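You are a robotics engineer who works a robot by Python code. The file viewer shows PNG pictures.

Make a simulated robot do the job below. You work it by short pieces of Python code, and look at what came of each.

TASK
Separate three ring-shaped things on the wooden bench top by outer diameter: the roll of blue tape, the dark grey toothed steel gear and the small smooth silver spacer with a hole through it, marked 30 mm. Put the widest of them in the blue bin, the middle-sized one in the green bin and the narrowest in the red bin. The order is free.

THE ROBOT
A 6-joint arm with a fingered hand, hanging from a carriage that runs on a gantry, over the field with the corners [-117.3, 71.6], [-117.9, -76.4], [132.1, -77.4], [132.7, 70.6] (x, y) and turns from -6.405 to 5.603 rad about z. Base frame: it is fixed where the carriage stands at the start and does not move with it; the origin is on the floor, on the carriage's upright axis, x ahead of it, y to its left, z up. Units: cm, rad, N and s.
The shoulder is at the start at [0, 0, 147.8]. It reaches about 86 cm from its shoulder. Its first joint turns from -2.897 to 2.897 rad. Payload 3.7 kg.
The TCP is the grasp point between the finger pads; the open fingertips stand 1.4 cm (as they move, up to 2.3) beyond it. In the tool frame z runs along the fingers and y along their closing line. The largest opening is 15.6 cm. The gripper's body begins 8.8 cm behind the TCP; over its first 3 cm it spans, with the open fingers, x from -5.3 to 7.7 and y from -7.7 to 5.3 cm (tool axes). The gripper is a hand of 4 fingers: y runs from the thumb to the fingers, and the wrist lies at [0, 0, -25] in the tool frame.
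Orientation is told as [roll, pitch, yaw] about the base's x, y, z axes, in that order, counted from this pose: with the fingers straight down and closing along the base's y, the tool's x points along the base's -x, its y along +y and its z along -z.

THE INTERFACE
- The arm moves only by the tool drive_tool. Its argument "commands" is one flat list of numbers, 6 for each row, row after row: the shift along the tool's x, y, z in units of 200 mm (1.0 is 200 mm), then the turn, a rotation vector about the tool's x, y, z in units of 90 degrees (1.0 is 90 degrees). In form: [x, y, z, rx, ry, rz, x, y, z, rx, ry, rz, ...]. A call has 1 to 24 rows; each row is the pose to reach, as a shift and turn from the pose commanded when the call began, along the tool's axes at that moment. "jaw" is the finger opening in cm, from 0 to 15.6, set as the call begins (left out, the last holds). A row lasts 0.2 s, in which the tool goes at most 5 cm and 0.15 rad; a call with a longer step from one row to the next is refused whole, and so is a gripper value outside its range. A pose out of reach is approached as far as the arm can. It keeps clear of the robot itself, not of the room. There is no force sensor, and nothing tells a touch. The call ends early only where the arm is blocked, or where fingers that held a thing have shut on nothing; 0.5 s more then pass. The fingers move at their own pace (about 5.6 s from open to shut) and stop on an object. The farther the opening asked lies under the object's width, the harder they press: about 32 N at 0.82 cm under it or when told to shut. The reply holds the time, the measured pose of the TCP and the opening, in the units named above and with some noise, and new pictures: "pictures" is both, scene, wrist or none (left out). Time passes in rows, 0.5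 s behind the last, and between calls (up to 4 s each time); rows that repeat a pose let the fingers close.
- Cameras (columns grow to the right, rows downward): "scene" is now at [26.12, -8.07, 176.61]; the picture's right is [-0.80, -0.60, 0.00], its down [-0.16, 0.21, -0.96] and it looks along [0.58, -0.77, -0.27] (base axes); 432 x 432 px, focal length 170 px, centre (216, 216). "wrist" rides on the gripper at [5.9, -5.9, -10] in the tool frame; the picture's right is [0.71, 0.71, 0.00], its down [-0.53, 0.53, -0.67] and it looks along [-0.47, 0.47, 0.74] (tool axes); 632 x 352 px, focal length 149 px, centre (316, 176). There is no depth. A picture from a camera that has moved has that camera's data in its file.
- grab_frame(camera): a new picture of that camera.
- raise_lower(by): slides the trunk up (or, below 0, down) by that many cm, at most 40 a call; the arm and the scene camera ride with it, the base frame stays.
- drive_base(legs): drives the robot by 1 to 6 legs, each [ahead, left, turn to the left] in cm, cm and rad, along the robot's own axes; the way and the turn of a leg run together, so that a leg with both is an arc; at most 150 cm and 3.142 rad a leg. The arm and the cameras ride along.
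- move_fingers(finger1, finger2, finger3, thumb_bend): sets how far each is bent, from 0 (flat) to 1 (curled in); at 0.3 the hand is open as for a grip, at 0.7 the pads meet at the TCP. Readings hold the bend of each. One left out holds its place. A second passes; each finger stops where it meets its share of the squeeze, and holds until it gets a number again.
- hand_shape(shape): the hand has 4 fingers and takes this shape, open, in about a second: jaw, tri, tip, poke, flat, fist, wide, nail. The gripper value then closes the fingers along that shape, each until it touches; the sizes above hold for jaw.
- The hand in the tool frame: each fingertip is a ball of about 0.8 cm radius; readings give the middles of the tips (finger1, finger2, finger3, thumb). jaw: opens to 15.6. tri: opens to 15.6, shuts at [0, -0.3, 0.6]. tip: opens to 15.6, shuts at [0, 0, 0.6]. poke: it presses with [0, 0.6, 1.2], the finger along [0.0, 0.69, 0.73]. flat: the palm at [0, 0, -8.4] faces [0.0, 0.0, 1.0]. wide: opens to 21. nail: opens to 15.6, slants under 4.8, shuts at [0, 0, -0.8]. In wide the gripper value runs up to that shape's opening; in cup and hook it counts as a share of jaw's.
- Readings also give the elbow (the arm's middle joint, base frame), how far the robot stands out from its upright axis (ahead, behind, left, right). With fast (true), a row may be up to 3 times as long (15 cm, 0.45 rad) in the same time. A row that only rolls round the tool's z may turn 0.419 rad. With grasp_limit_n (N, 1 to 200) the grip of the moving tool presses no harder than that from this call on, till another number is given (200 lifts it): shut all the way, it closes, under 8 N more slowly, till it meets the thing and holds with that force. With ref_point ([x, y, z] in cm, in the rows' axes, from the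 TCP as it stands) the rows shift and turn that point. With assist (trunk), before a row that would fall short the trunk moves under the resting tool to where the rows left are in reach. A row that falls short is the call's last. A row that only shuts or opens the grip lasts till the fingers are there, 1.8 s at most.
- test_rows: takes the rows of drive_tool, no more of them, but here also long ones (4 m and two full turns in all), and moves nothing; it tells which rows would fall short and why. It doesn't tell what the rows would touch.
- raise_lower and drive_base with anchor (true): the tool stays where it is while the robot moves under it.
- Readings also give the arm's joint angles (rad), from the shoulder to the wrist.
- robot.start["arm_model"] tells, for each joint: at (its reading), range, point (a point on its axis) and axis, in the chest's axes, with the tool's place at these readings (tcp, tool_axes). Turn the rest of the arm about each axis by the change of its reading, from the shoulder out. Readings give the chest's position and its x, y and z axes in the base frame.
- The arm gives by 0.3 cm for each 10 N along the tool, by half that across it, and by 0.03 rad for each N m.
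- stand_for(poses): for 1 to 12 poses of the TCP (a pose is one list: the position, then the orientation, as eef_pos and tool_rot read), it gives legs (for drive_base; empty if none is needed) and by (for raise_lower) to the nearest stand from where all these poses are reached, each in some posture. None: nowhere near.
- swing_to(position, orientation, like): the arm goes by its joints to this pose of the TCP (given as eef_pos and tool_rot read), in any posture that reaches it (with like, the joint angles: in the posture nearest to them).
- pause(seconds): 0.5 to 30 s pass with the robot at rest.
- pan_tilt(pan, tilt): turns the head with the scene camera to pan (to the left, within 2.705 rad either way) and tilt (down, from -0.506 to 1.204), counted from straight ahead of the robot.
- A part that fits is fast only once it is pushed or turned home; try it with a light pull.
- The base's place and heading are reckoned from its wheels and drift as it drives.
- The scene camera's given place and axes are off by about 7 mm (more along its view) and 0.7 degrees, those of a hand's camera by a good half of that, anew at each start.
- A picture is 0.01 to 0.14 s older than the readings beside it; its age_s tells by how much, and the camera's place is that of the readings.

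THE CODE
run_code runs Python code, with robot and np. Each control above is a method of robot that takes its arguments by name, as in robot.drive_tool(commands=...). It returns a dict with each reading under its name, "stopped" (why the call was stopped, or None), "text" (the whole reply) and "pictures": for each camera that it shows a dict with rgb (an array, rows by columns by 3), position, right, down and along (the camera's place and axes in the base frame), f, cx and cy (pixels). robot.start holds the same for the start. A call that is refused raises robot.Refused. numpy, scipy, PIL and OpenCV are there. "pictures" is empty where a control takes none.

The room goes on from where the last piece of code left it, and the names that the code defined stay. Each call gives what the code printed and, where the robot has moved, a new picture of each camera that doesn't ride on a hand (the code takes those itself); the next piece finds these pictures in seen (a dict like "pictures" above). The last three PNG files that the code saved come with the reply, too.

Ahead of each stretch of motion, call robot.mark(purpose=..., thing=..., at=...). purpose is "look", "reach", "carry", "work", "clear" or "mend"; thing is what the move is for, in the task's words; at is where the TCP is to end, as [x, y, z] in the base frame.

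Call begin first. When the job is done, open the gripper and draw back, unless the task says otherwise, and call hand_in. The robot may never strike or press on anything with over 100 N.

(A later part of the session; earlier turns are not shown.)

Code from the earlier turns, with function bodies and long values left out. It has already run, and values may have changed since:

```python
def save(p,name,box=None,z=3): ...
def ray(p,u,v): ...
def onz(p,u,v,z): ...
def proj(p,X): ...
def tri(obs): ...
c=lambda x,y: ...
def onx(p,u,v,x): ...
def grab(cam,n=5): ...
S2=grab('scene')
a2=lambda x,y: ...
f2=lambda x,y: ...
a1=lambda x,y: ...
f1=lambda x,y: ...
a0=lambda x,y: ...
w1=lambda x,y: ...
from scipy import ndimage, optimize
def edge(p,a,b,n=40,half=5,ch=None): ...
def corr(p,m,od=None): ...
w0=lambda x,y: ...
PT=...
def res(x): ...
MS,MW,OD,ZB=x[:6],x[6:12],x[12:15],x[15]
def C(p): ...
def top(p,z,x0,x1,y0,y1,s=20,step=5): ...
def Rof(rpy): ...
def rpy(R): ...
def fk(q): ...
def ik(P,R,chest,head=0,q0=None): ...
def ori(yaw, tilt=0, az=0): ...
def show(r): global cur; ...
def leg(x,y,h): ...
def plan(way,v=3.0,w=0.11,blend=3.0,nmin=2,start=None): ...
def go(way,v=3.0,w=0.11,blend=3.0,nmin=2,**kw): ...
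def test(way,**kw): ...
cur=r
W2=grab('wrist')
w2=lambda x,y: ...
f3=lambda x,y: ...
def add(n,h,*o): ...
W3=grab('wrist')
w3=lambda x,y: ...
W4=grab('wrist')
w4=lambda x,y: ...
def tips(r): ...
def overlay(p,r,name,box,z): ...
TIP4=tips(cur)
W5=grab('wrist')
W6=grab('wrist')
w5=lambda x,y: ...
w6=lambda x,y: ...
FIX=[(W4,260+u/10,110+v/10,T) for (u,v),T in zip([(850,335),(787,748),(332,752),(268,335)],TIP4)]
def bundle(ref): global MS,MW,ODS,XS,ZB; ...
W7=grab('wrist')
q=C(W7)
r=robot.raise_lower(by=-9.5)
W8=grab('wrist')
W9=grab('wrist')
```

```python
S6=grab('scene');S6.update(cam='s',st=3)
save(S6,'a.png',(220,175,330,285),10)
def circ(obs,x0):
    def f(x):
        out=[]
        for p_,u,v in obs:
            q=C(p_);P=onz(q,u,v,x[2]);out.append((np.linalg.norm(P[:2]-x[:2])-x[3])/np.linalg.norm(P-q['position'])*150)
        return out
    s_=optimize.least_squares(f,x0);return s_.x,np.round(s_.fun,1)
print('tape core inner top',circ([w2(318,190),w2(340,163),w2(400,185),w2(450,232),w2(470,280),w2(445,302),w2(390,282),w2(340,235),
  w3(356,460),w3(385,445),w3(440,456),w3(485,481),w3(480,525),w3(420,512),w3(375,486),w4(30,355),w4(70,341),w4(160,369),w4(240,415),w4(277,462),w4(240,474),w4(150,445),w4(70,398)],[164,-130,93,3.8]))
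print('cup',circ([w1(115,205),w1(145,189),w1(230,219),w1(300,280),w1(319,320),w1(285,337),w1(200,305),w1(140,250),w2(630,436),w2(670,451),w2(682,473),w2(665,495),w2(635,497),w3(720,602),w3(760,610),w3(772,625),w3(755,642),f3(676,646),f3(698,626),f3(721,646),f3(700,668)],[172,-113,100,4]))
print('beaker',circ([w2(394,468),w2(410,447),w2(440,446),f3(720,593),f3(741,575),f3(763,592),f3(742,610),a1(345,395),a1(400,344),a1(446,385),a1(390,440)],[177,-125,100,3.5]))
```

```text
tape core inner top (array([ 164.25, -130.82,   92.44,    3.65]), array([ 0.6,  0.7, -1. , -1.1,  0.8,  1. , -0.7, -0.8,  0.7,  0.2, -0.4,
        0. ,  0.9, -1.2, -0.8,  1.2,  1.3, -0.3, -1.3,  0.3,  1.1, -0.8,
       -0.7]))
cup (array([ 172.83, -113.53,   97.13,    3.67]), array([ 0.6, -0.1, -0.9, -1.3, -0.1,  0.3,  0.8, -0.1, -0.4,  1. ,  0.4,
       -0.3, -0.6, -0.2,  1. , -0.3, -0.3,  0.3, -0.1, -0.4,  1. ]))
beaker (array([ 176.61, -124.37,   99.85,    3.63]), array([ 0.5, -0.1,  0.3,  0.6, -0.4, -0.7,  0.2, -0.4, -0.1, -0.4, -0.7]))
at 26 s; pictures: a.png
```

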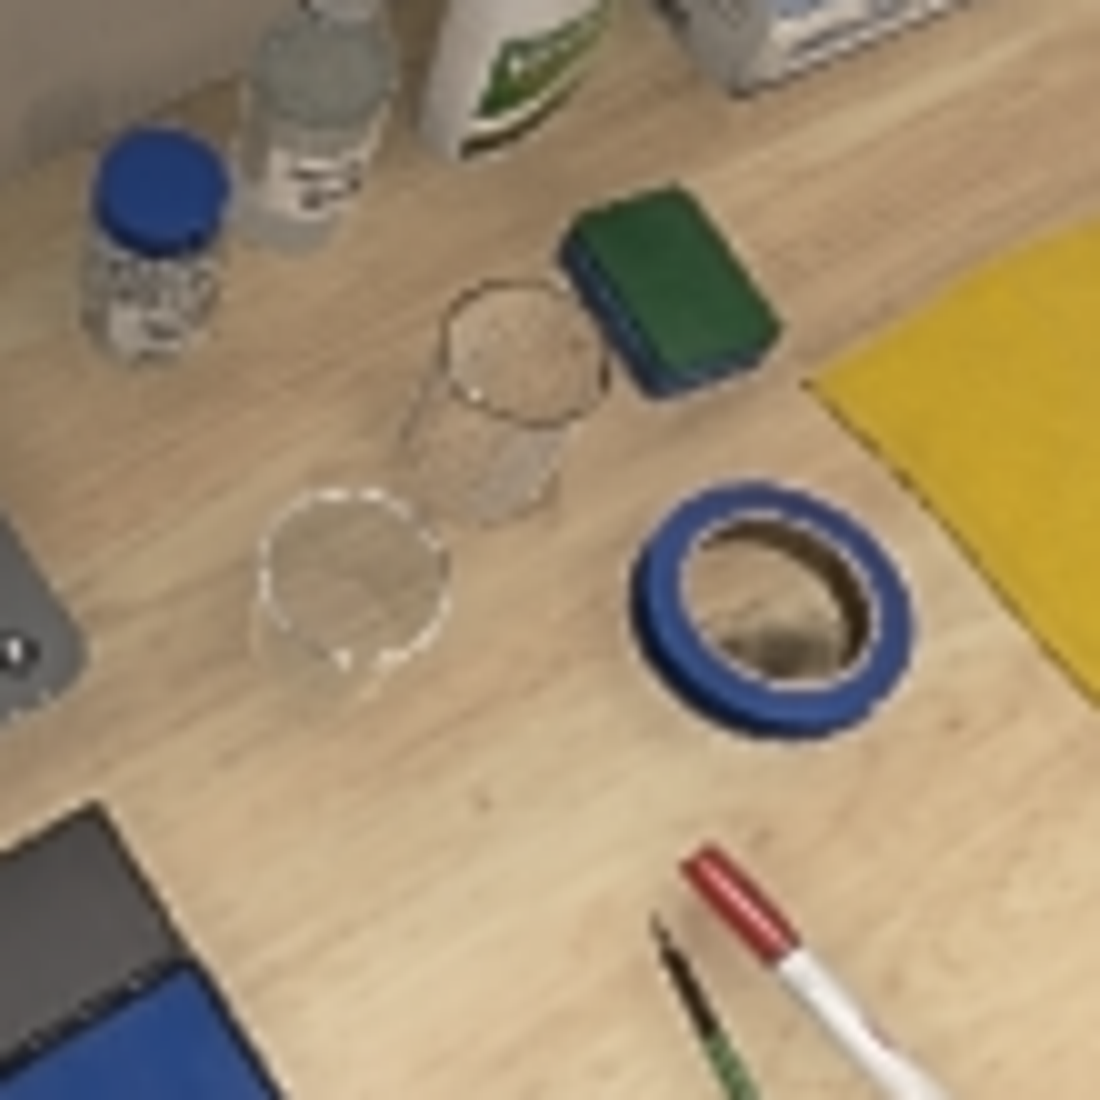

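```python
ch=np.array(cur['chest position']);hd=cur['robot x, y, heading'][2]
for t in (5,6,7,8):
    print(t,*ik([164.2,-130.7,106],ori(-104,t,-59),ch,hd,cur['joint angles']))
    rows,_=plan([([164.2,-130.7,106],ori(-104,t,-59))])
    print(robot.test_rows(commands=[0,0,-.6,0,0,0]+[float(a) for a in rows[-1]])['text'])
test([([186.3,-71.8,106],ori(-45,2,0))])
print(ik([186.3,-71.8,106],ori(-45,0,0),ch,hd,cur['joint angles']))
```

```text
5 [ 0.7   1.34  0.    0.23  0.   -1.49 -0.78] 0.25 [ 149.15 -105.79  134.27]
would fall short: row 2 (row 2: joint 5 at its end (1 is at the shoulder); short by 62.8 cm and 1.047 rad; the last pose is in reach with the trunk moved by -5.0 cm; with assist the robot looks for a place from which the rows are in reach)
fingertips at the last pose, as now bent (base frame): [[164.6, -128.7, 105.2], [166.0, -131.2, 105.6], [163.6, -132.8, 105.5], [162.1, -130.3, 105.3]]
6 [ 0.7   1.29  0.    0.35  0.01 -1.54 -0.8 ] 0.0 [ 149.06 -105.54  132.54]
would fall short: row 2 (row 2: joint 5 at its end (1 is at the shoulder); short by 62.8 cm and 1.047 rad; another posture of the arm reaches the last pose; with assist the robot looks for a place from which the rows are in reach)
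fingertips at the last pose, as now bent (base frame): [[164.6, -128.8, 105.2], [166.1, -131.3, 105.6], [163.6, -132.8, 105.5], [162.1, -130.3, 105.3]]
7 [ 0.7   1.22  0.    0.5  -0.01 -1.6  -0.78] 0.0 [ 148.74 -105.18  130.28]
would fall short: row 2 (row 2: joint 5 at its end (1 is at the shoulder); short by 62.8 cm and 1.047 rad; another posture of the arm reaches the last pose; with assist the robot looks for a place from which the rows are in reach)
fingertips at the last pose, as now bent (base frame): [[164.6, -128.8, 105.2], [166.1, -131.3, 105.6], [163.6, -132.8, 105.5], [162.1, -130.3, 105.3]]
8 [ 0.7   1.18  0.    0.59 -0.01 -1.63 -0.78] 0.0 [ 148.55 -104.86  128.9 ]
would fall short: row 2 (row 2: joint 5 at its end (1 is at the shoulder); short by 62.8 cm and 1.047 rad; another posture of the arm reaches the last pose; with assist the robot looks for a place from which the rows are in reach)
fingertips at the last pose, as now bent (base frame): [[164.6, -128.8, 105.1], [166.1, -131.3, 105.6], [163.6, -132.8, 105.6], [162.1, -130.3, 105.2]]
7 would fall short: row 6, 7 (row 6: joint 5 at its end (1 is at the shoulder); short by 0.9 cm and 0.0 rad; the last pose is in reach with the trunk moved by 5.0 cm; with assist the robot looks for a place from which the rows are in reach)
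fingertips at the last pose, as now bent (base frame): [[184.6, -70.4, 105.2], [187.5, -70.5, 105.4], [187.6, -73.4, 105.3], [184.6, -73.4, 105.3]]
(array([-0.41,  0.98,  0.  ,  1.02,  0.  , -2.01, -0.69]), 0.92, array([161.71, -74.06, 122.65]))
at 26 s; pictures: scene
```

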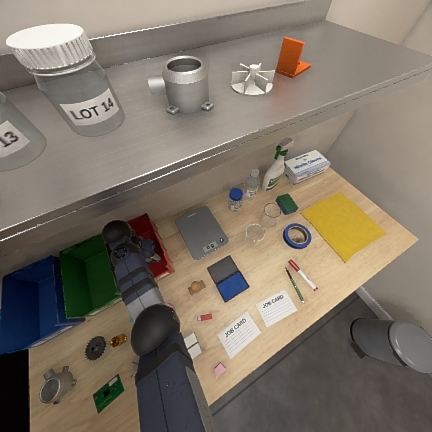

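```python
def pol(r_,az,z,tilt,yaw=None):
    ch=np.array(cur['chest position']);a=np.radians(az)
    return ([ch[0]+r_*np.cos(a),ch[1]+r_*np.sin(a),z],ori(az-45 if yaw is None else yaw,tilt,az))
wayA=[([186.3,-71.8,96],ori(-45)),([187,-71.8,106],ori(-45,7,0)),pol(56.5,-10,106,7)]
wayB=[pol(57,-27,106,7),pol(58.5,-44,106,7),([164.2,-130.7,106],ori(-104,7,-59))]
for P,R in wayA+wayB: print(np.array(P),*ik(P,R,ch,hd,cur['joint angles']))
test(wayA+wayB,v=3.8)
```

```text
[186.3 -71.8  96. ] [-0.41  0.87  0.    0.9   0.   -1.77 -0.69] 0.0 [159.68 -74.25 119.25]
[187.  -71.8 106. ] [-0.42  0.88  0.    1.25 -0.03 -2.01 -0.67] 0.28 [159.9  -74.22 119.58]
[187.26 -86.64 106.  ] [-0.15  0.9   0.    1.2   0.   -1.99 -0.79] 0.0 [160.02 -81.84 120.26]
[ 182.41 -102.71  106.  ] [ 0.15  0.92  0.    1.17  0.   -1.97 -0.79] 0.0 [157.58 -90.06 120.74]
[ 173.7  -117.47  106.  ] [ 0.44  0.97  0.    1.05  0.   -1.9  -0.79] 0.0 [153.24 -97.7  122.33]
[ 164.2 -130.7  106. ] [ 0.7   1.22  0.    0.5  -0.01 -1.6  -0.78] 0.0 [ 148.74 -105.18  130.28]
23 would fall short: row 6 (row 6: joint 5 at its end (1 is at the shoulder); short by 3.5 cm and 0.035 rad; another posture of the arm reaches the last pose; with assist the robot looks for a place from which the rows are in reach)
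fingertips at the last pose, as now bent (base frame): [[164.6, -128.8, 105.2], [166.1, -131.3, 105.6], [163.6, -132.8, 105.5], [162.1, -130.3, 105.3]]
at 26 s; pictures: scene
```

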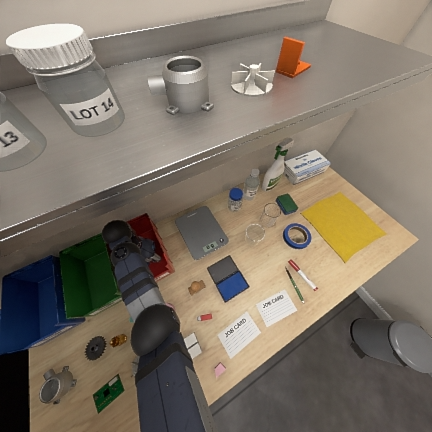

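```python
wayA=[([186.4,-71.8,96.5],ori(-45)),([189.3,-71.8,105.8],ori(-45,6,0))]
rows,_=plan(wayA);t_=robot.test_rows(commands=[float(a) for a in rows.ravel()])['text'];print(t_)
assert t_.startswith('every')
robot.mark(purpose='clear',thing='the silver spacer',at=[189.3,-71.8,105.8])
r=robot.drive_tool(commands=[0.]*6,jaw=5.5);show(r)
go(wayA)
W10=grab('wrist');save(W10,'a.png',None,2)
wayB=[pol(57.8,-10,106,7),pol(57,-27,106,7),pol(58.5,-44,106,7),([164.2,-130.7,106],ori(-104,7,-59))]
rows,_=plan(wayB,v=3.6);t_=robot.test_rows(commands=[float(a) for a in rows.ravel()])['text'];print(len(rows),t_)
assert t_.startswith('every') and cur['eef_pos'][2]>105
robot.mark(purpose='reach',thing='the roll of blue tape',at=[164.2,-130.7,92.2])
go(wayB,v=3.6,jaw=13.8)
W11=grab('wrist');W11.update(cam='w',st=3);save(W11,'w.png',None,2.5)
```

```text
every row is in reach
fingertips at the last pose, as now bent (base frame): [[187.7, -70.4, 104.9], [190.5, -70.4, 105.3], [190.6, -73.3, 105.2], [187.7, -73.4, 105.0]]
stopped None
t 27.4
eef_pos [186.19, -71.86, 92.18]
tool_rot [0.0, 0.002, -0.787]
finger_gap 5.7
fingertips [[3.52, -0.02, 0.6], [0.05, 3.51, 0.63], [-3.45, -0.06, 0.58], [0.07, -3.54, 0.57]]
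joint angles [-0.417, 0.867, 0.0, 0.768, 0.054, -1.634, -0.744]
elbow [159.83, -73.99, 119.23]
robot x, y, heading [131.41, -76.88, -0.323]
chest position [131.62, -76.82, 138.48]
stopped None
t 29.3
eef_pos [189.27, -71.78, 105.77]
tool_rot [0.077, -0.077, -0.789]
finger_gap 5.69
fingertips [[3.57, -0.03, 0.62], [0.05, 3.51, 0.63], [-3.45, -0.06, 0.58], [0.07, -3.54, 0.57]]
joint angles [-0.408, 0.967, 0.0, 1.072, -0.03, -1.93, -0.668]
elbow [161.3, -74.34, 121.88]
robot x, y, heading [131.41, -76.88, -0.323]
chest position [131.62, -76.82, 138.48]
21 every row is in reach
fingertips at the last pose, as now bent (base frame): [[165.3, -127.4, 105.3], [167.8, -131.7, 105.9], [163.5, -134.2, 105.9], [160.9, -130.0, 105.3]]
stopped None
t 34.0
eef_pos [164.57, -130.68, 106.29]
tool_rot [0.087, -0.085, -1.814]
finger_gap 13.68
fingertips [[7.7, 0.0, 0.65], [-0.01, 7.58, 0.58], [-7.6, 0.0, 0.65], [-0.03, -7.77, 0.68]]
joint angles [0.714, 1.267, 0.0, 0.414, -0.113, -1.562, -0.681]
elbow [148.57, -105.48, 131.95]
robot x, y, heading [131.41, -76.88, -0.323]
chest position [131.61, -76.82, 138.48]
at 34 s; pictures: scene, a.png, w.png
```

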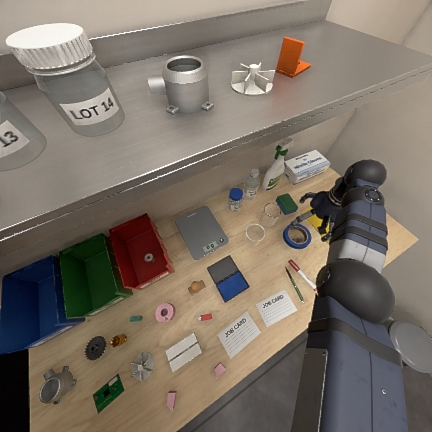

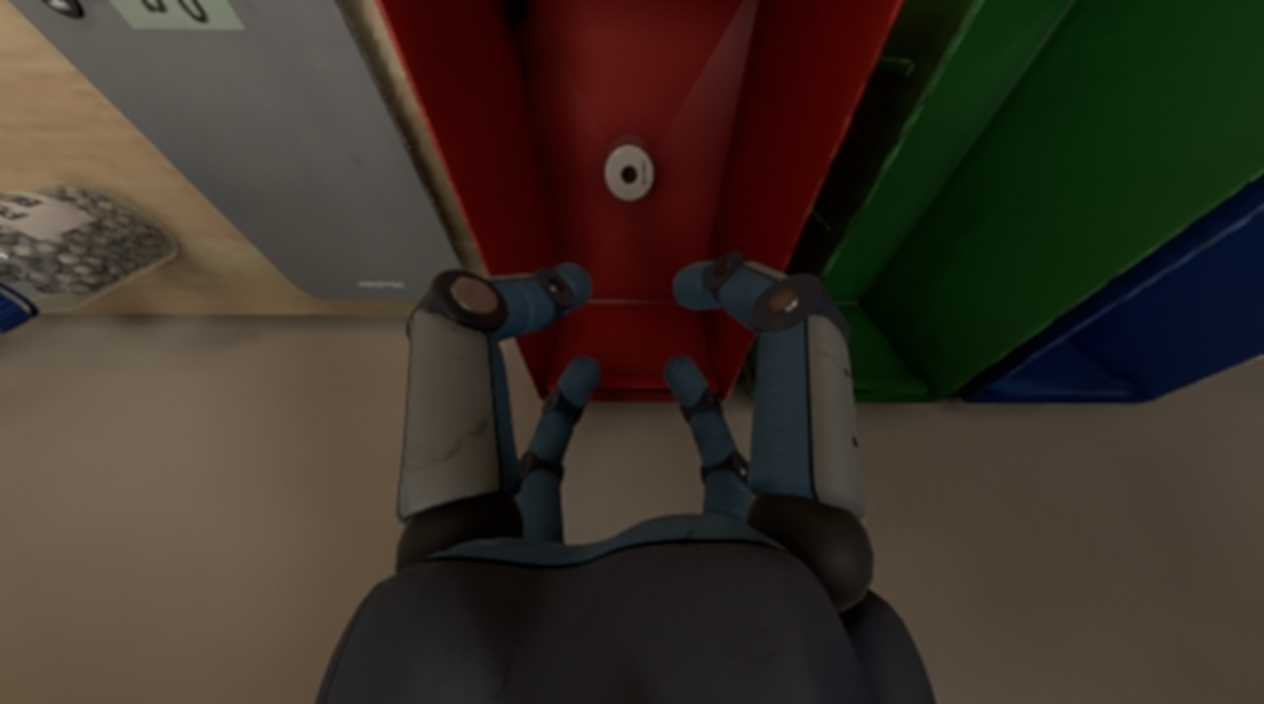

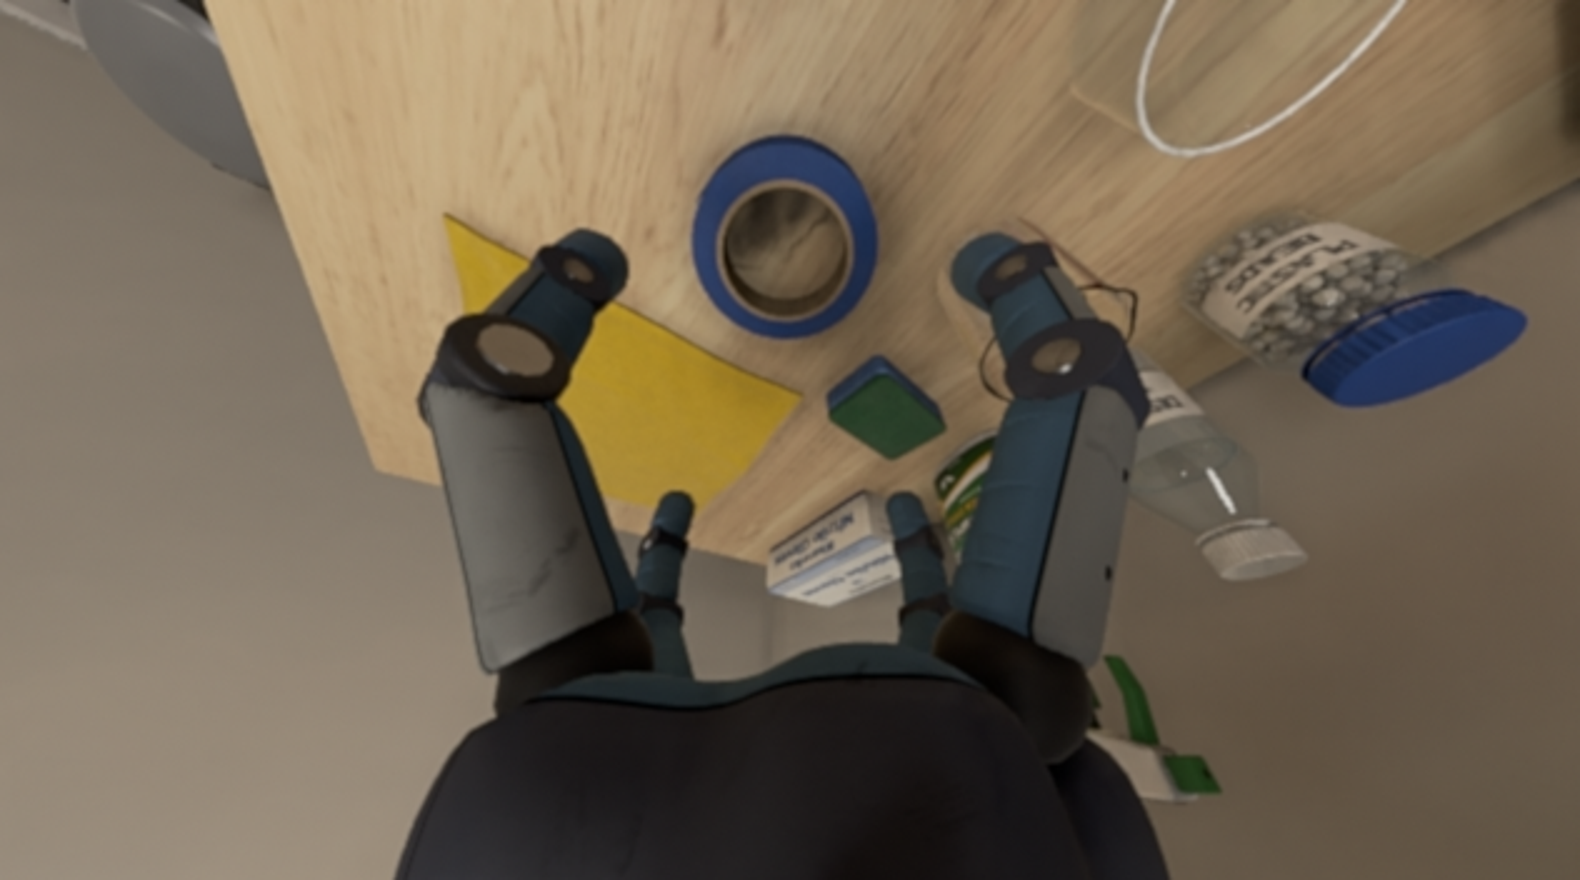

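```python
def circz(p_,uv,z):
    P=np.array([onz(C(p_),u/2.5,v/2.5,z)[:2] for u,v in uv])
    s_=optimize.least_squares(lambda x:np.linalg.norm(P-x[:2],axis=1)-x[2],np.r_[P.mean(0),3]);return s_.x,np.round(s_.fun,2)
print(circz(W11,[(694,240),(878,240),(785,140),(785,338)],92.5),circz(W11,[(724,250),(848,250),(785,186),(785,316)],92.5))
r=robot.raise_lower(by=-11);show(r)
W12=grab('wrist');W12.update(cam='w',st=3);save(W12,'w.png',None,2.5)
top(C(W12),92.5,153,177,-143,-119,40,1).save('a.png')
```

```text
(array([ 163.99, -130.47,    5.52]), array([-0.07, -0.07,  0.08,  0.06])) (array([ 164.03, -130.54,    3.75]), array([-0.03, -0.03,  0.03,  0.02]))
stopped None
t 35.9
eef_pos [164.48, -130.66, 95.23]
tool_rot [0.087, -0.085, -1.814]
finger_gap 13.68
fingertips [[7.7, 0.0, 0.65], [-0.01, 7.58, 0.58], [-7.6, 0.0, 0.65], [-0.03, -7.77, 0.68]]
joint angles [0.717, 1.267, 0.0, 0.419, -0.145, -1.566, -0.654]
elbow [148.45, -105.5, 120.47]
robot x, y, heading [131.41, -76.88, -0.323]
chest position [131.6, -76.69, 127.33]
at 36 s; pictures: scene, w.png, a.png
```

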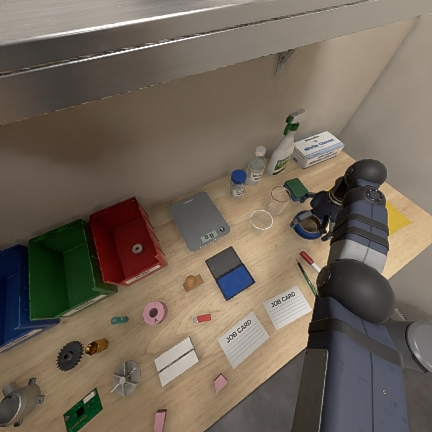

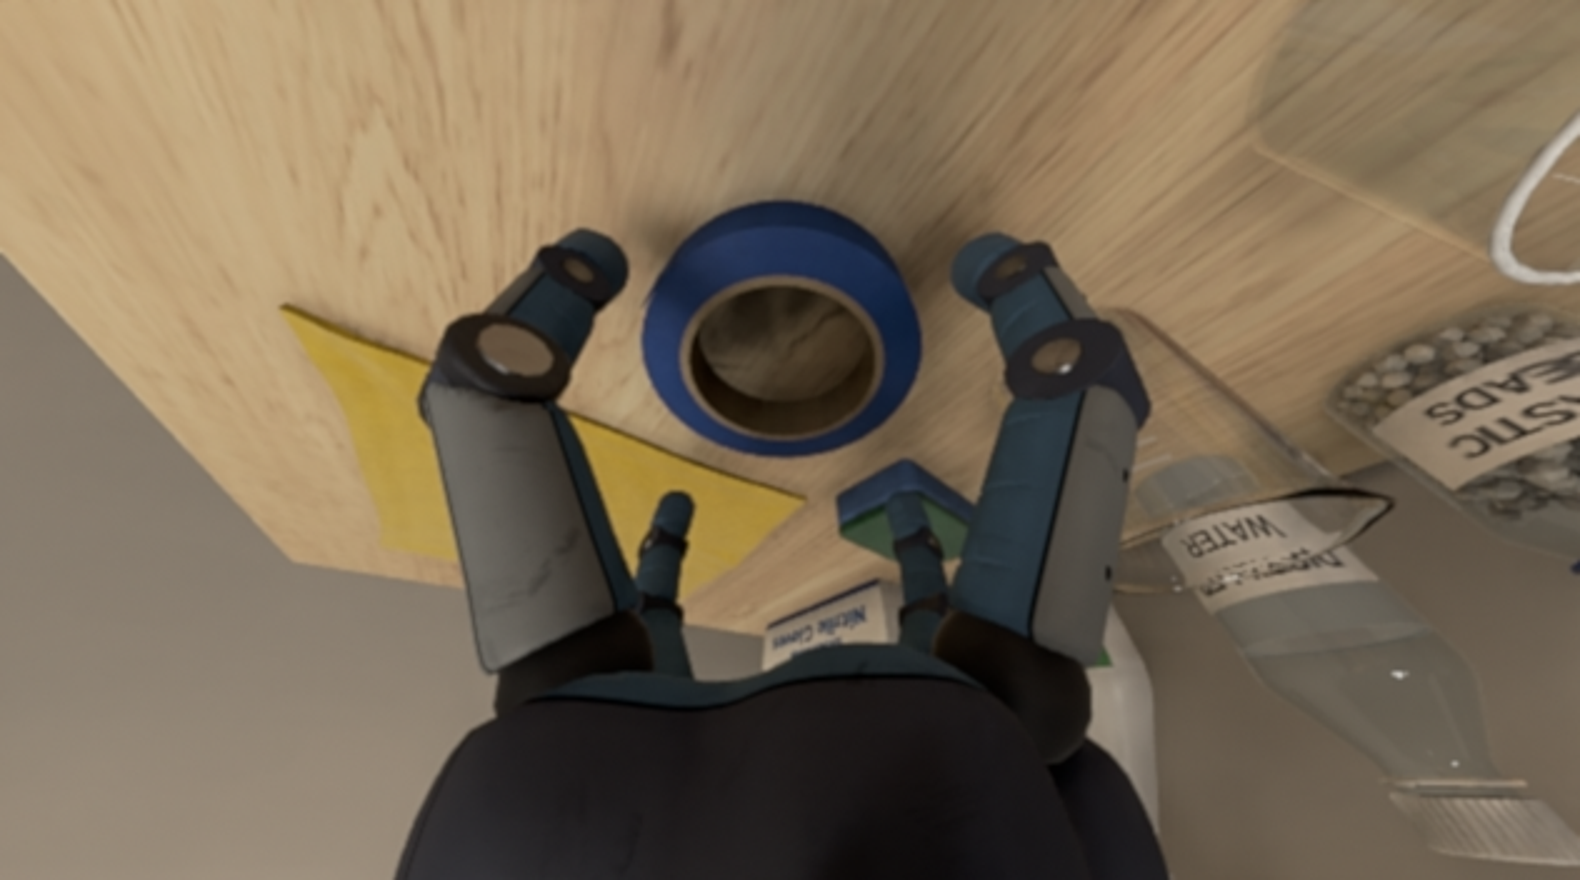

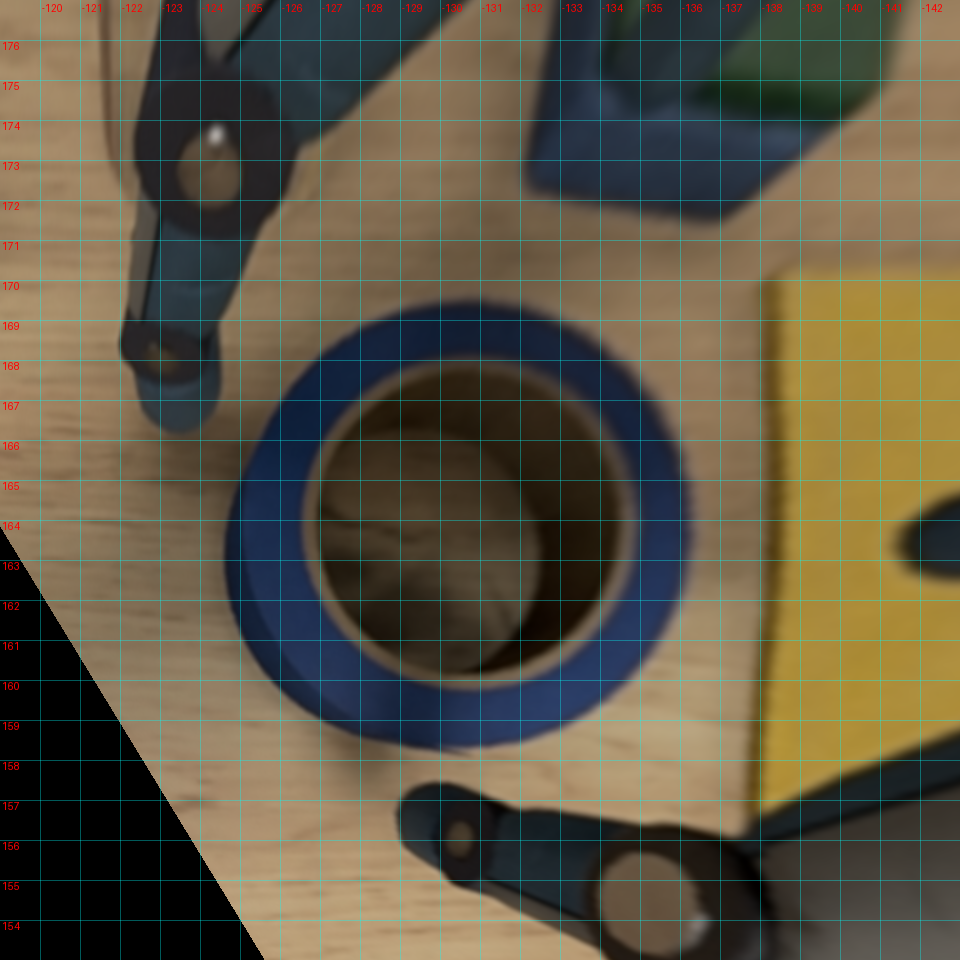

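```python
o,d=ray(C(W5),788/2.5,441/2.5);s_=(np.array([154.39,-103.15])-o[:2])@d[:2]/(d[:2]@d[:2]);print('spacer top',o+s_*d)
w11=lambda x,y:(W11,x/2.5,y/2.5);w12=lambda x,y:(W12,x/2.5,y/2.5)
print(circ([w11(694,240),w11(878,240),w11(785,338),w12(643,340),w12(921,340),w12(783,456),w12(780,224),w12(680,420),w12(885,420)],[164,-130,93,5.5]))
print('cloth',tri([(C(W11),444/2.5,213/2.5),(C(W12),280/2.5,305/2.5)]),tri([(C(W11),803/2.5,396/2.5),(C(W12),808/2.5,499/2.5),(C(W3),388/2.5,535/2.5),(C(W2),267/2.5,272/2.5)]))
for t in (6.5,7,7.5):
    test([([163.9,-130.6,92.2],ori(-104,t,-59))],v=1.0);print(ik([163.9,-130.6,92.2],ori(-104,t,-59),np.array(cur['chest position']),hd,cur['joint angles']))
```

```text
spacer top [ 154.41 -103.21   92.87]
(array([ 163.83, -130.5 ,   92.63,    5.5 ]), array([-1.4,  0.5,  0.3, -0.1, -0.4, -0.1,  0.4,  0.8, -0.2]))
cloth (array([ 145.6 , -139.4 ,   90.87]), [array([-0.3, -0.3]), array([0.6, 0.4])]) (array([ 171.84, -140.56,   90.73]), [array([ 0.3, -0. ]), array([0.3, 0.3]), array([-0.5, -0.1]), array([ 0.3, -0.3])])
6 every row is in reach
fingertips at the last pose, as now bent (base frame): [[165.8, -123.3, 90.9], [171.3, -132.5, 92.2], [162.1, -138.0, 92.1], [156.5, -128.8, 91.0]]
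(array([ 0.71,  1.27,  0.  ,  0.3 , -0.  , -1.46, -0.79]), 0.0, array([ 148.79, -105.39,  120.63]))
6 every row is in reach
fingertips at the last pose, as now bent (base frame): [[165.8, -123.3, 90.9], [171.3, -132.5, 92.3], [162.1, -138.0, 92.2], [156.5, -128.8, 91.0]]
(array([ 0.71,  1.22,  0.  ,  0.41, -0.  , -1.51, -0.78]), 0.0, array([ 148.58, -105.06,  118.92]))
6 every row is in reach
fingertips at the last pose, as now bent (base frame): [[165.8, -123.3, 90.8], [171.3, -132.5, 92.3], [162.1, -138.0, 92.2], [156.5, -128.9, 90.9]]
(array([ 0.71,  1.19,  0.  ,  0.48, -0.01, -1.54, -0.78]), 0.0, array([ 148.42, -104.85,  117.93]))
at 36 s; pictures: scene
```

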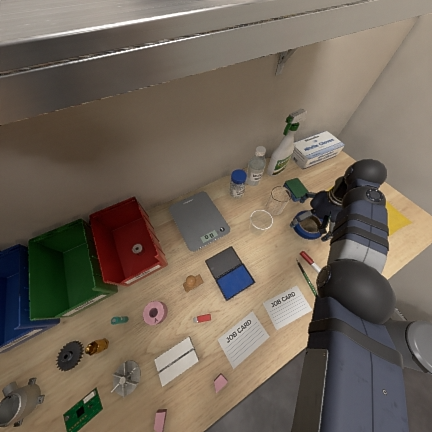

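```python
robot.mark(purpose='reach',thing='the roll of blue tape',at=[163.85,-130.55,92.2])
go([([163.85,-130.55,92.2],ori(-104,6.6,-59))],v=1.0,jaw=13.0)
print(tips(cur))
r=robot.drive_tool(commands=[0.]*6,jaw=0,grasp_limit_n=15);show(r)
print(tips(cur))
GT=cur
W13=grab('wrist');save(W13,'w.png',None,2.5)
```

```text
stopped None
t 37.5
eef_pos [163.87, -130.39, 92.18]
tool_rot [0.085, -0.084, -1.822]
finger_gap 12.7
fingertips [[7.2, 0.04, 0.6], [-0.01, 7.32, 0.67], [-7.11, 0.0, 0.61], [0.07, -7.34, 0.57]]
joint angles [0.705, 1.213, 0.0, 0.426, 0.023, -1.518, -0.801]
elbow [148.7, -104.97, 118.68]
robot x, y, heading [131.41, -76.88, -0.323]
chest position [131.61, -76.7, 127.38]
[[ 165.73 -123.51   90.98]
 [ 170.99 -132.23   92.13]
 [ 162.15 -137.31   92.17]
 [ 156.83 -128.61   90.99]]
stopped None
t 39.6
eef_pos [163.86, -130.38, 92.19]
tool_rot [0.084, -0.083, -1.823]
finger_gap 10.25
fingertips [[5.93, -0.11, 0.5], [0.06, 5.9, 0.58], [-5.79, 0.01, 0.6], [-0.01, -5.98, 0.58]]
joint angles [0.705, 1.215, 0.0, 0.422, 0.028, -1.518, -0.806]
elbow [148.7, -105.12, 118.93]
robot x, y, heading [131.41, -76.88, -0.323]
chest position [131.61, -76.69, 127.38]
[[ 165.26 -124.68   91.19]
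 [ 169.61 -131.81   92.1 ]
 [ 162.47 -136.03   92.08]
 [ 158.11 -129.     91.11]]
at 40 s; pictures: scene, w.png
```

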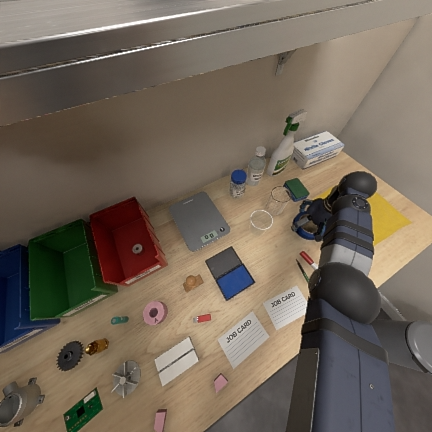

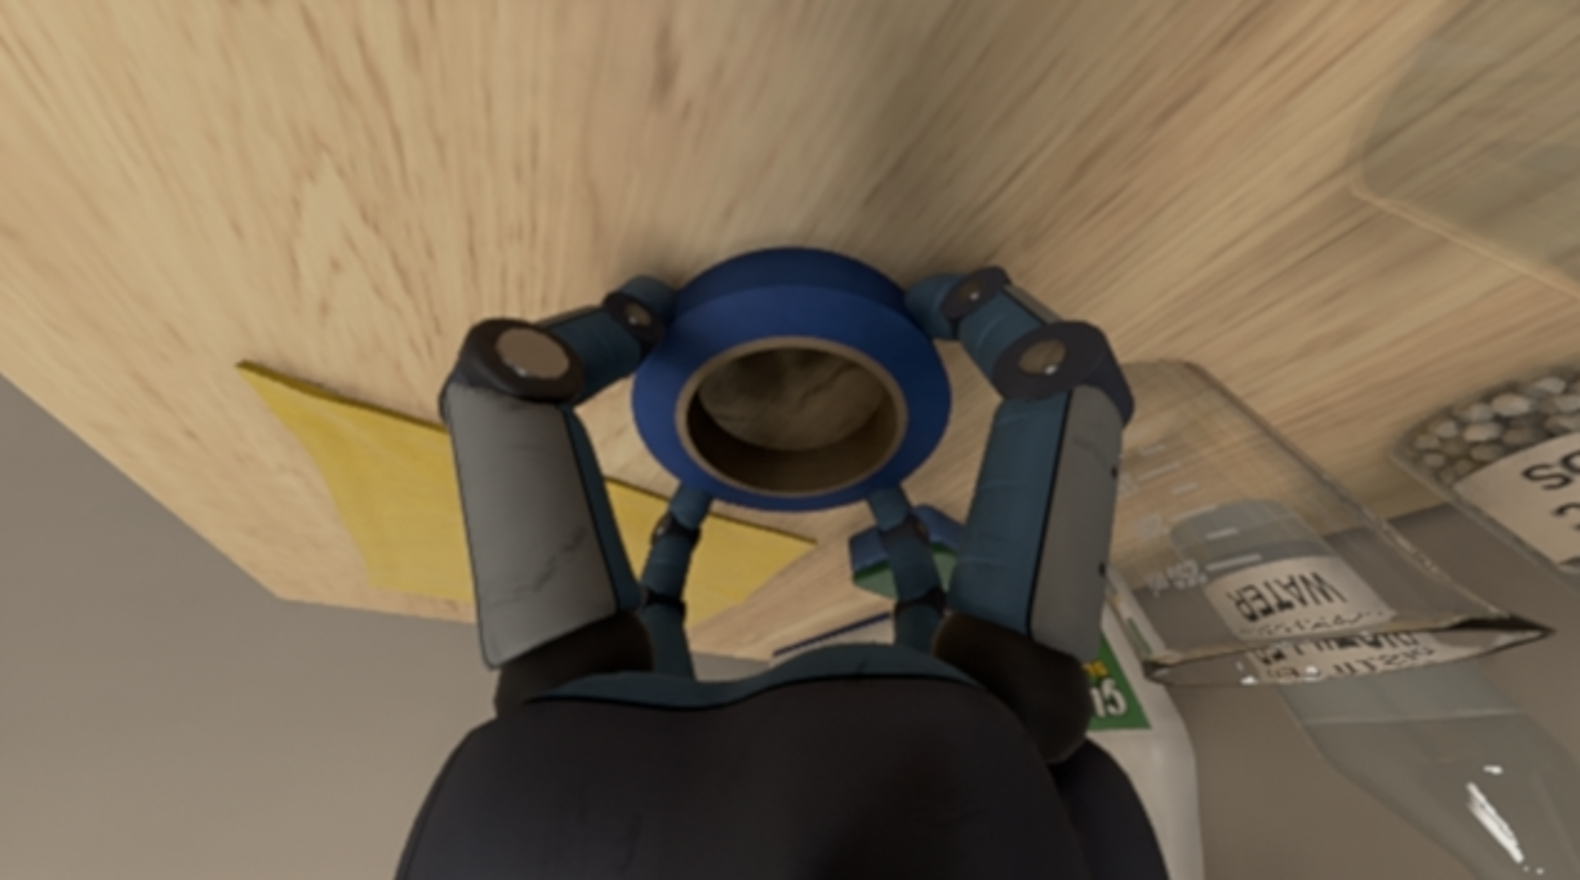

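```python
S7=grab('scene');S7.update(cam='s',st=3);save(S7,'a.png',(255,30,315,90),12)
robot.mark(purpose='carry',thing='the roll of blue tape to the blue bin',at=[187.5,-37.5,92.5])
r=robot.raise_lower(by=14);show(r)
W14=grab('wrist');save(W14,'w.png',None,2)
way=[pol(55,-44,106.3,6.7),pol(51.5,-28,106.3,6.7),pol(51,-14,106.3,6.7),pol(51,0,106.3,6.7)]
for P,R in way: print(np.array(P),*ik(P,R,np.array(cur['chest position']),hd,cur['joint angles']))
test(way,v=3.4)
print('cabinet',[onz(C(S2),u/3,v/3,0) for u,v in [(405,1160),(410,970),(260,1290)]])
```

```text
stopped None
t 41.9
eef_pos [163.81, -130.55, 106.26]
tool_rot [0.08, -0.083, -1.823]
finger_gap 10.24
fingertips [[5.93, -0.11, 0.5], [0.06, 5.9, 0.58], [-5.79, 0.01, 0.6], [-0.01, -5.98, 0.58]]
joint angles [0.707, 1.237, 0.0, 0.37, 0.019, -1.492, -0.798]
elbow [148.82, -105.03, 133.74]
robot x, y, heading [131.41, -76.88, -0.323]
chest position [131.64, -76.7, 141.47]
[ 171.2  -114.91  106.3 ] [ 0.44  0.82  0.    1.27  0.   -1.97 -0.79] 0.0 [151.27 -95.66 121.  ]
[ 177.11 -100.88  106.3 ] [ 0.17  0.73  0.    1.41  0.   -2.01 -0.79] 1.88 [153.92 -88.54 118.5 ]
[181.13 -89.04 106.3 ] [-0.08  0.71  0.    1.43  0.   -2.01 -0.79] 2.23 [155.79 -82.72 118.14]
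[182.64 -76.7  106.3 ] [-0.19  1.23  0.    0.37 -1.47 -1.57  0.55] 4.45 [164.5  -81.16 133.44]
19 would fall short: row 8, 9, 10, 11, 12, 13, 14, 15, 16, 17, 18, 19 (row 8: joint 5 at its end (1 is at the shoulder); short by 2.2 cm and 0.035 rad; the last pose is in reach with the trunk moved by 5.0 cm; with assist the robot looks for a place from which the rows are in reach)
fingertips at the last pose, as now bent (base frame): [[178.3, -72.5, 105.2], [186.7, -72.5, 106.2], [186.7, -80.8, 106.2], [178.4, -80.9, 105.2]]
cabinet [array([98.81, -4.9 ,  0.  ]), array([138.88,  -5.58,   0.  ]), array([83.66, 26.62,  0.  ])]
at 42 s; pictures: scene, a.png, w.png
```

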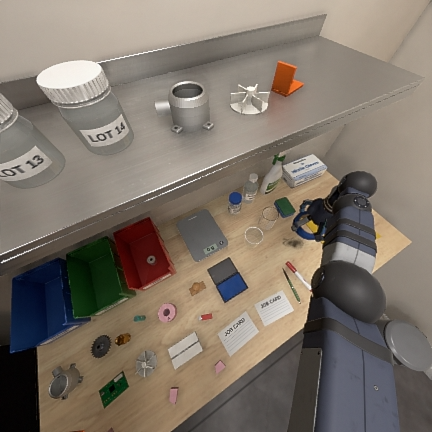

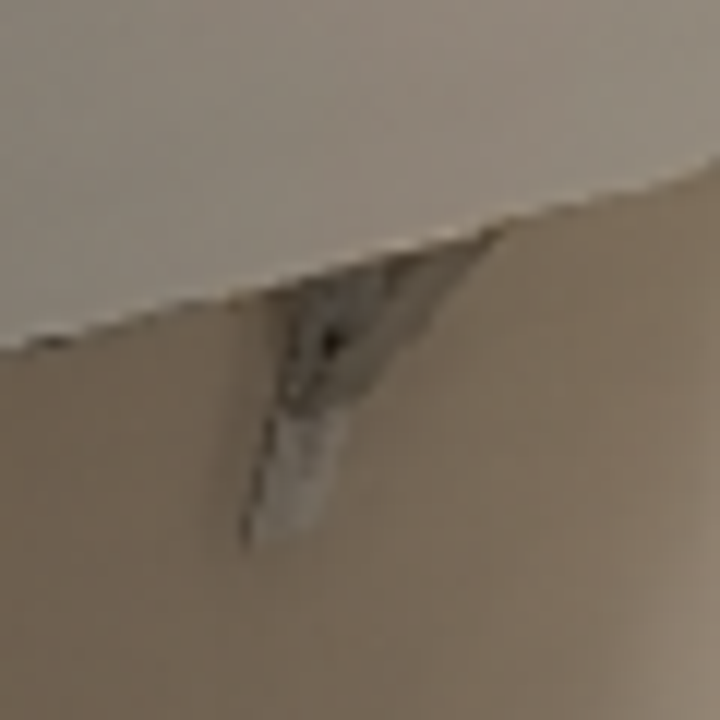

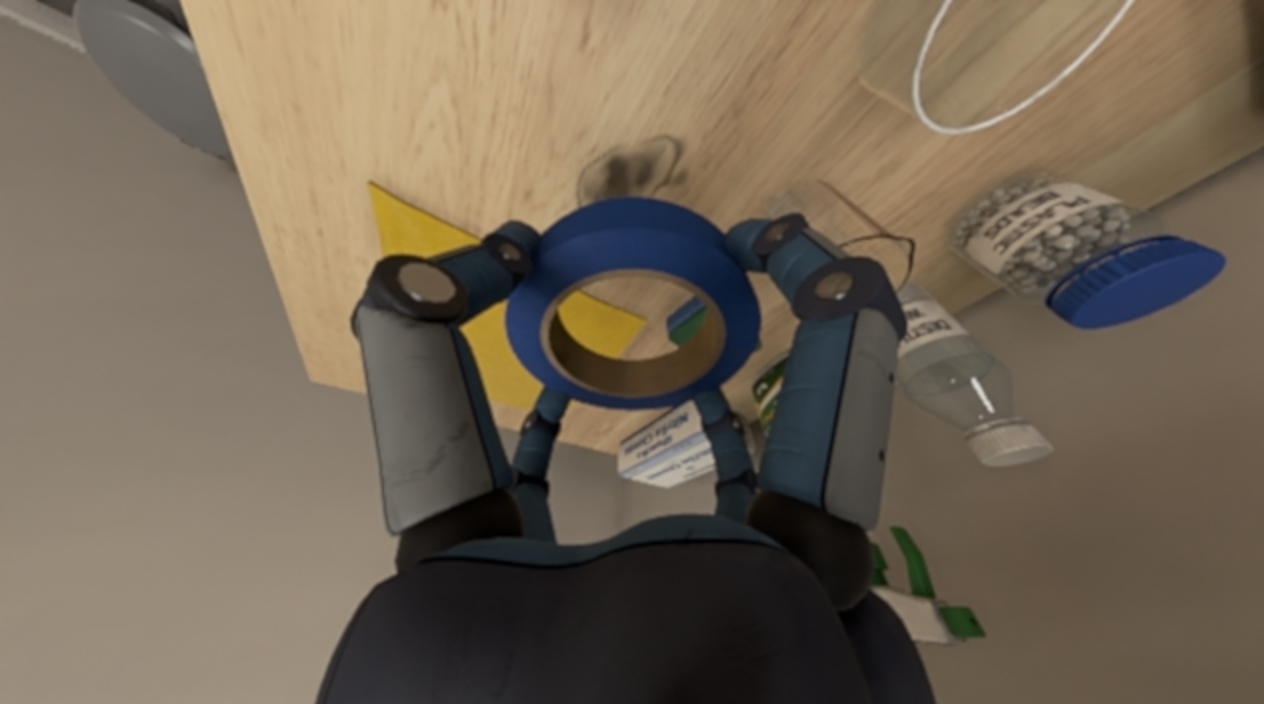

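```python
q=C(S7);b=onx(q,255+290/12,30+535/12,203.3);print('strip foot',b)
def ony(p,u,v,y):
    o,d=ray(p,u,v); return o+d*(y-o[1])/d[1]
print([ony(q,255+u/12,30+v/12,b[1]) for u,v in [(330,410),(400,320),(470,240)]])
print('shelf lip',[onx(q,u,v,172.5) for u,v in [(2,127),(255,59),(420,17)]])
way=[pol(57,-44,106.3,6.7),pol(56,-29,106.3,6.7),pol(56,-15,106.3,6.7)]
test(way,v=3.4)
```

```text
strip foot [ 203.3  -136.    123.75]
[array([ 203.05, -136.  ,  126.42]), array([ 201.59, -136.  ,  128.54]), array([ 200.18, -136.  ,  130.33])]
shelf lip [array([172.5 , -79.51, 142.23]), array([172.5 , -99.75, 142.23]), array([ 172.5 , -126.52,  141.97])]
16 every row is in reach
fingertips at the last pose, as now bent (base frame): [[182.6, -86.0, 105.2], [190.8, -88.2, 106.2], [188.6, -96.2, 106.2], [180.5, -94.2, 105.2]]
at 42 s; pictures: scene
```

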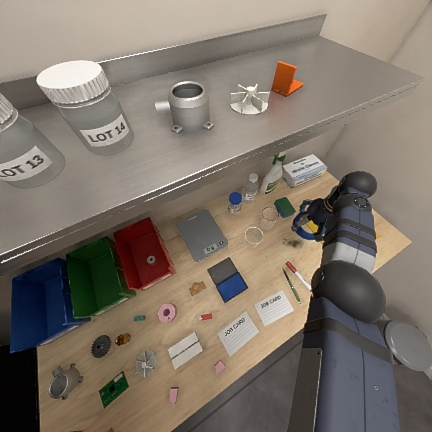

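```python
robot.mark(purpose='carry',thing='the roll of blue tape to the blue bin',at=[187.5,-37.5,92.5])
go([pol(57,-45,106.3,6.7),pol(56,-32,106.3,6.7),pol(56,-18.5,106.3,6.7)],v=3.4)
assert not cur['stopped'] and cur['finger_gap']>9.8
r=robot.drive_base(legs=[leg(129.5,-37.6,0.0)]);show(r)
W15=grab('wrist');W15.update(cam='w',st=4);save(W15,'w.png',None,2.5)
S8=grab('scene');S8.update(cam='s',st=4);save(S8,'a.png',None,3)
```

```text
stopped None
t 45.4
eef_pos [184.83, -94.39, 106.28]
tool_rot [0.082, -0.083, -1.113]
finger_gap 10.24
fingertips [[5.93, -0.11, 0.5], [0.06, 5.9, 0.58], [-5.79, 0.01, 0.6], [-0.01, -5.98, 0.58]]
joint angles [-0.002, 0.857, 0.0, 1.199, -0.002, -1.937, -0.78]
elbow [158.12, -85.41, 121.66]
robot x, y, heading [131.4, -76.88, -0.323]
chest position [131.64, -76.71, 141.48]
stopped None
t 48.0
eef_pos [185.5, -36.65, 106.21]
tool_rot [0.084, -0.083, -0.785]
finger_gap 10.24
fingertips [[5.93, -0.11, 0.5], [0.06, 5.9, 0.58], [-5.92, -0.05, 0.58], [-0.01, -5.98, 0.58]]
joint angles [-0.002, 0.857, 0.0, 1.197, 0.0, -1.937, -0.782]
elbow [157.22, -36.88, 121.92]
robot x, y, heading [129.24, -36.74, 0.002]
chest position [129.31, -36.93, 141.33]
at 48 s; pictures: scene, w.png, a.png
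```

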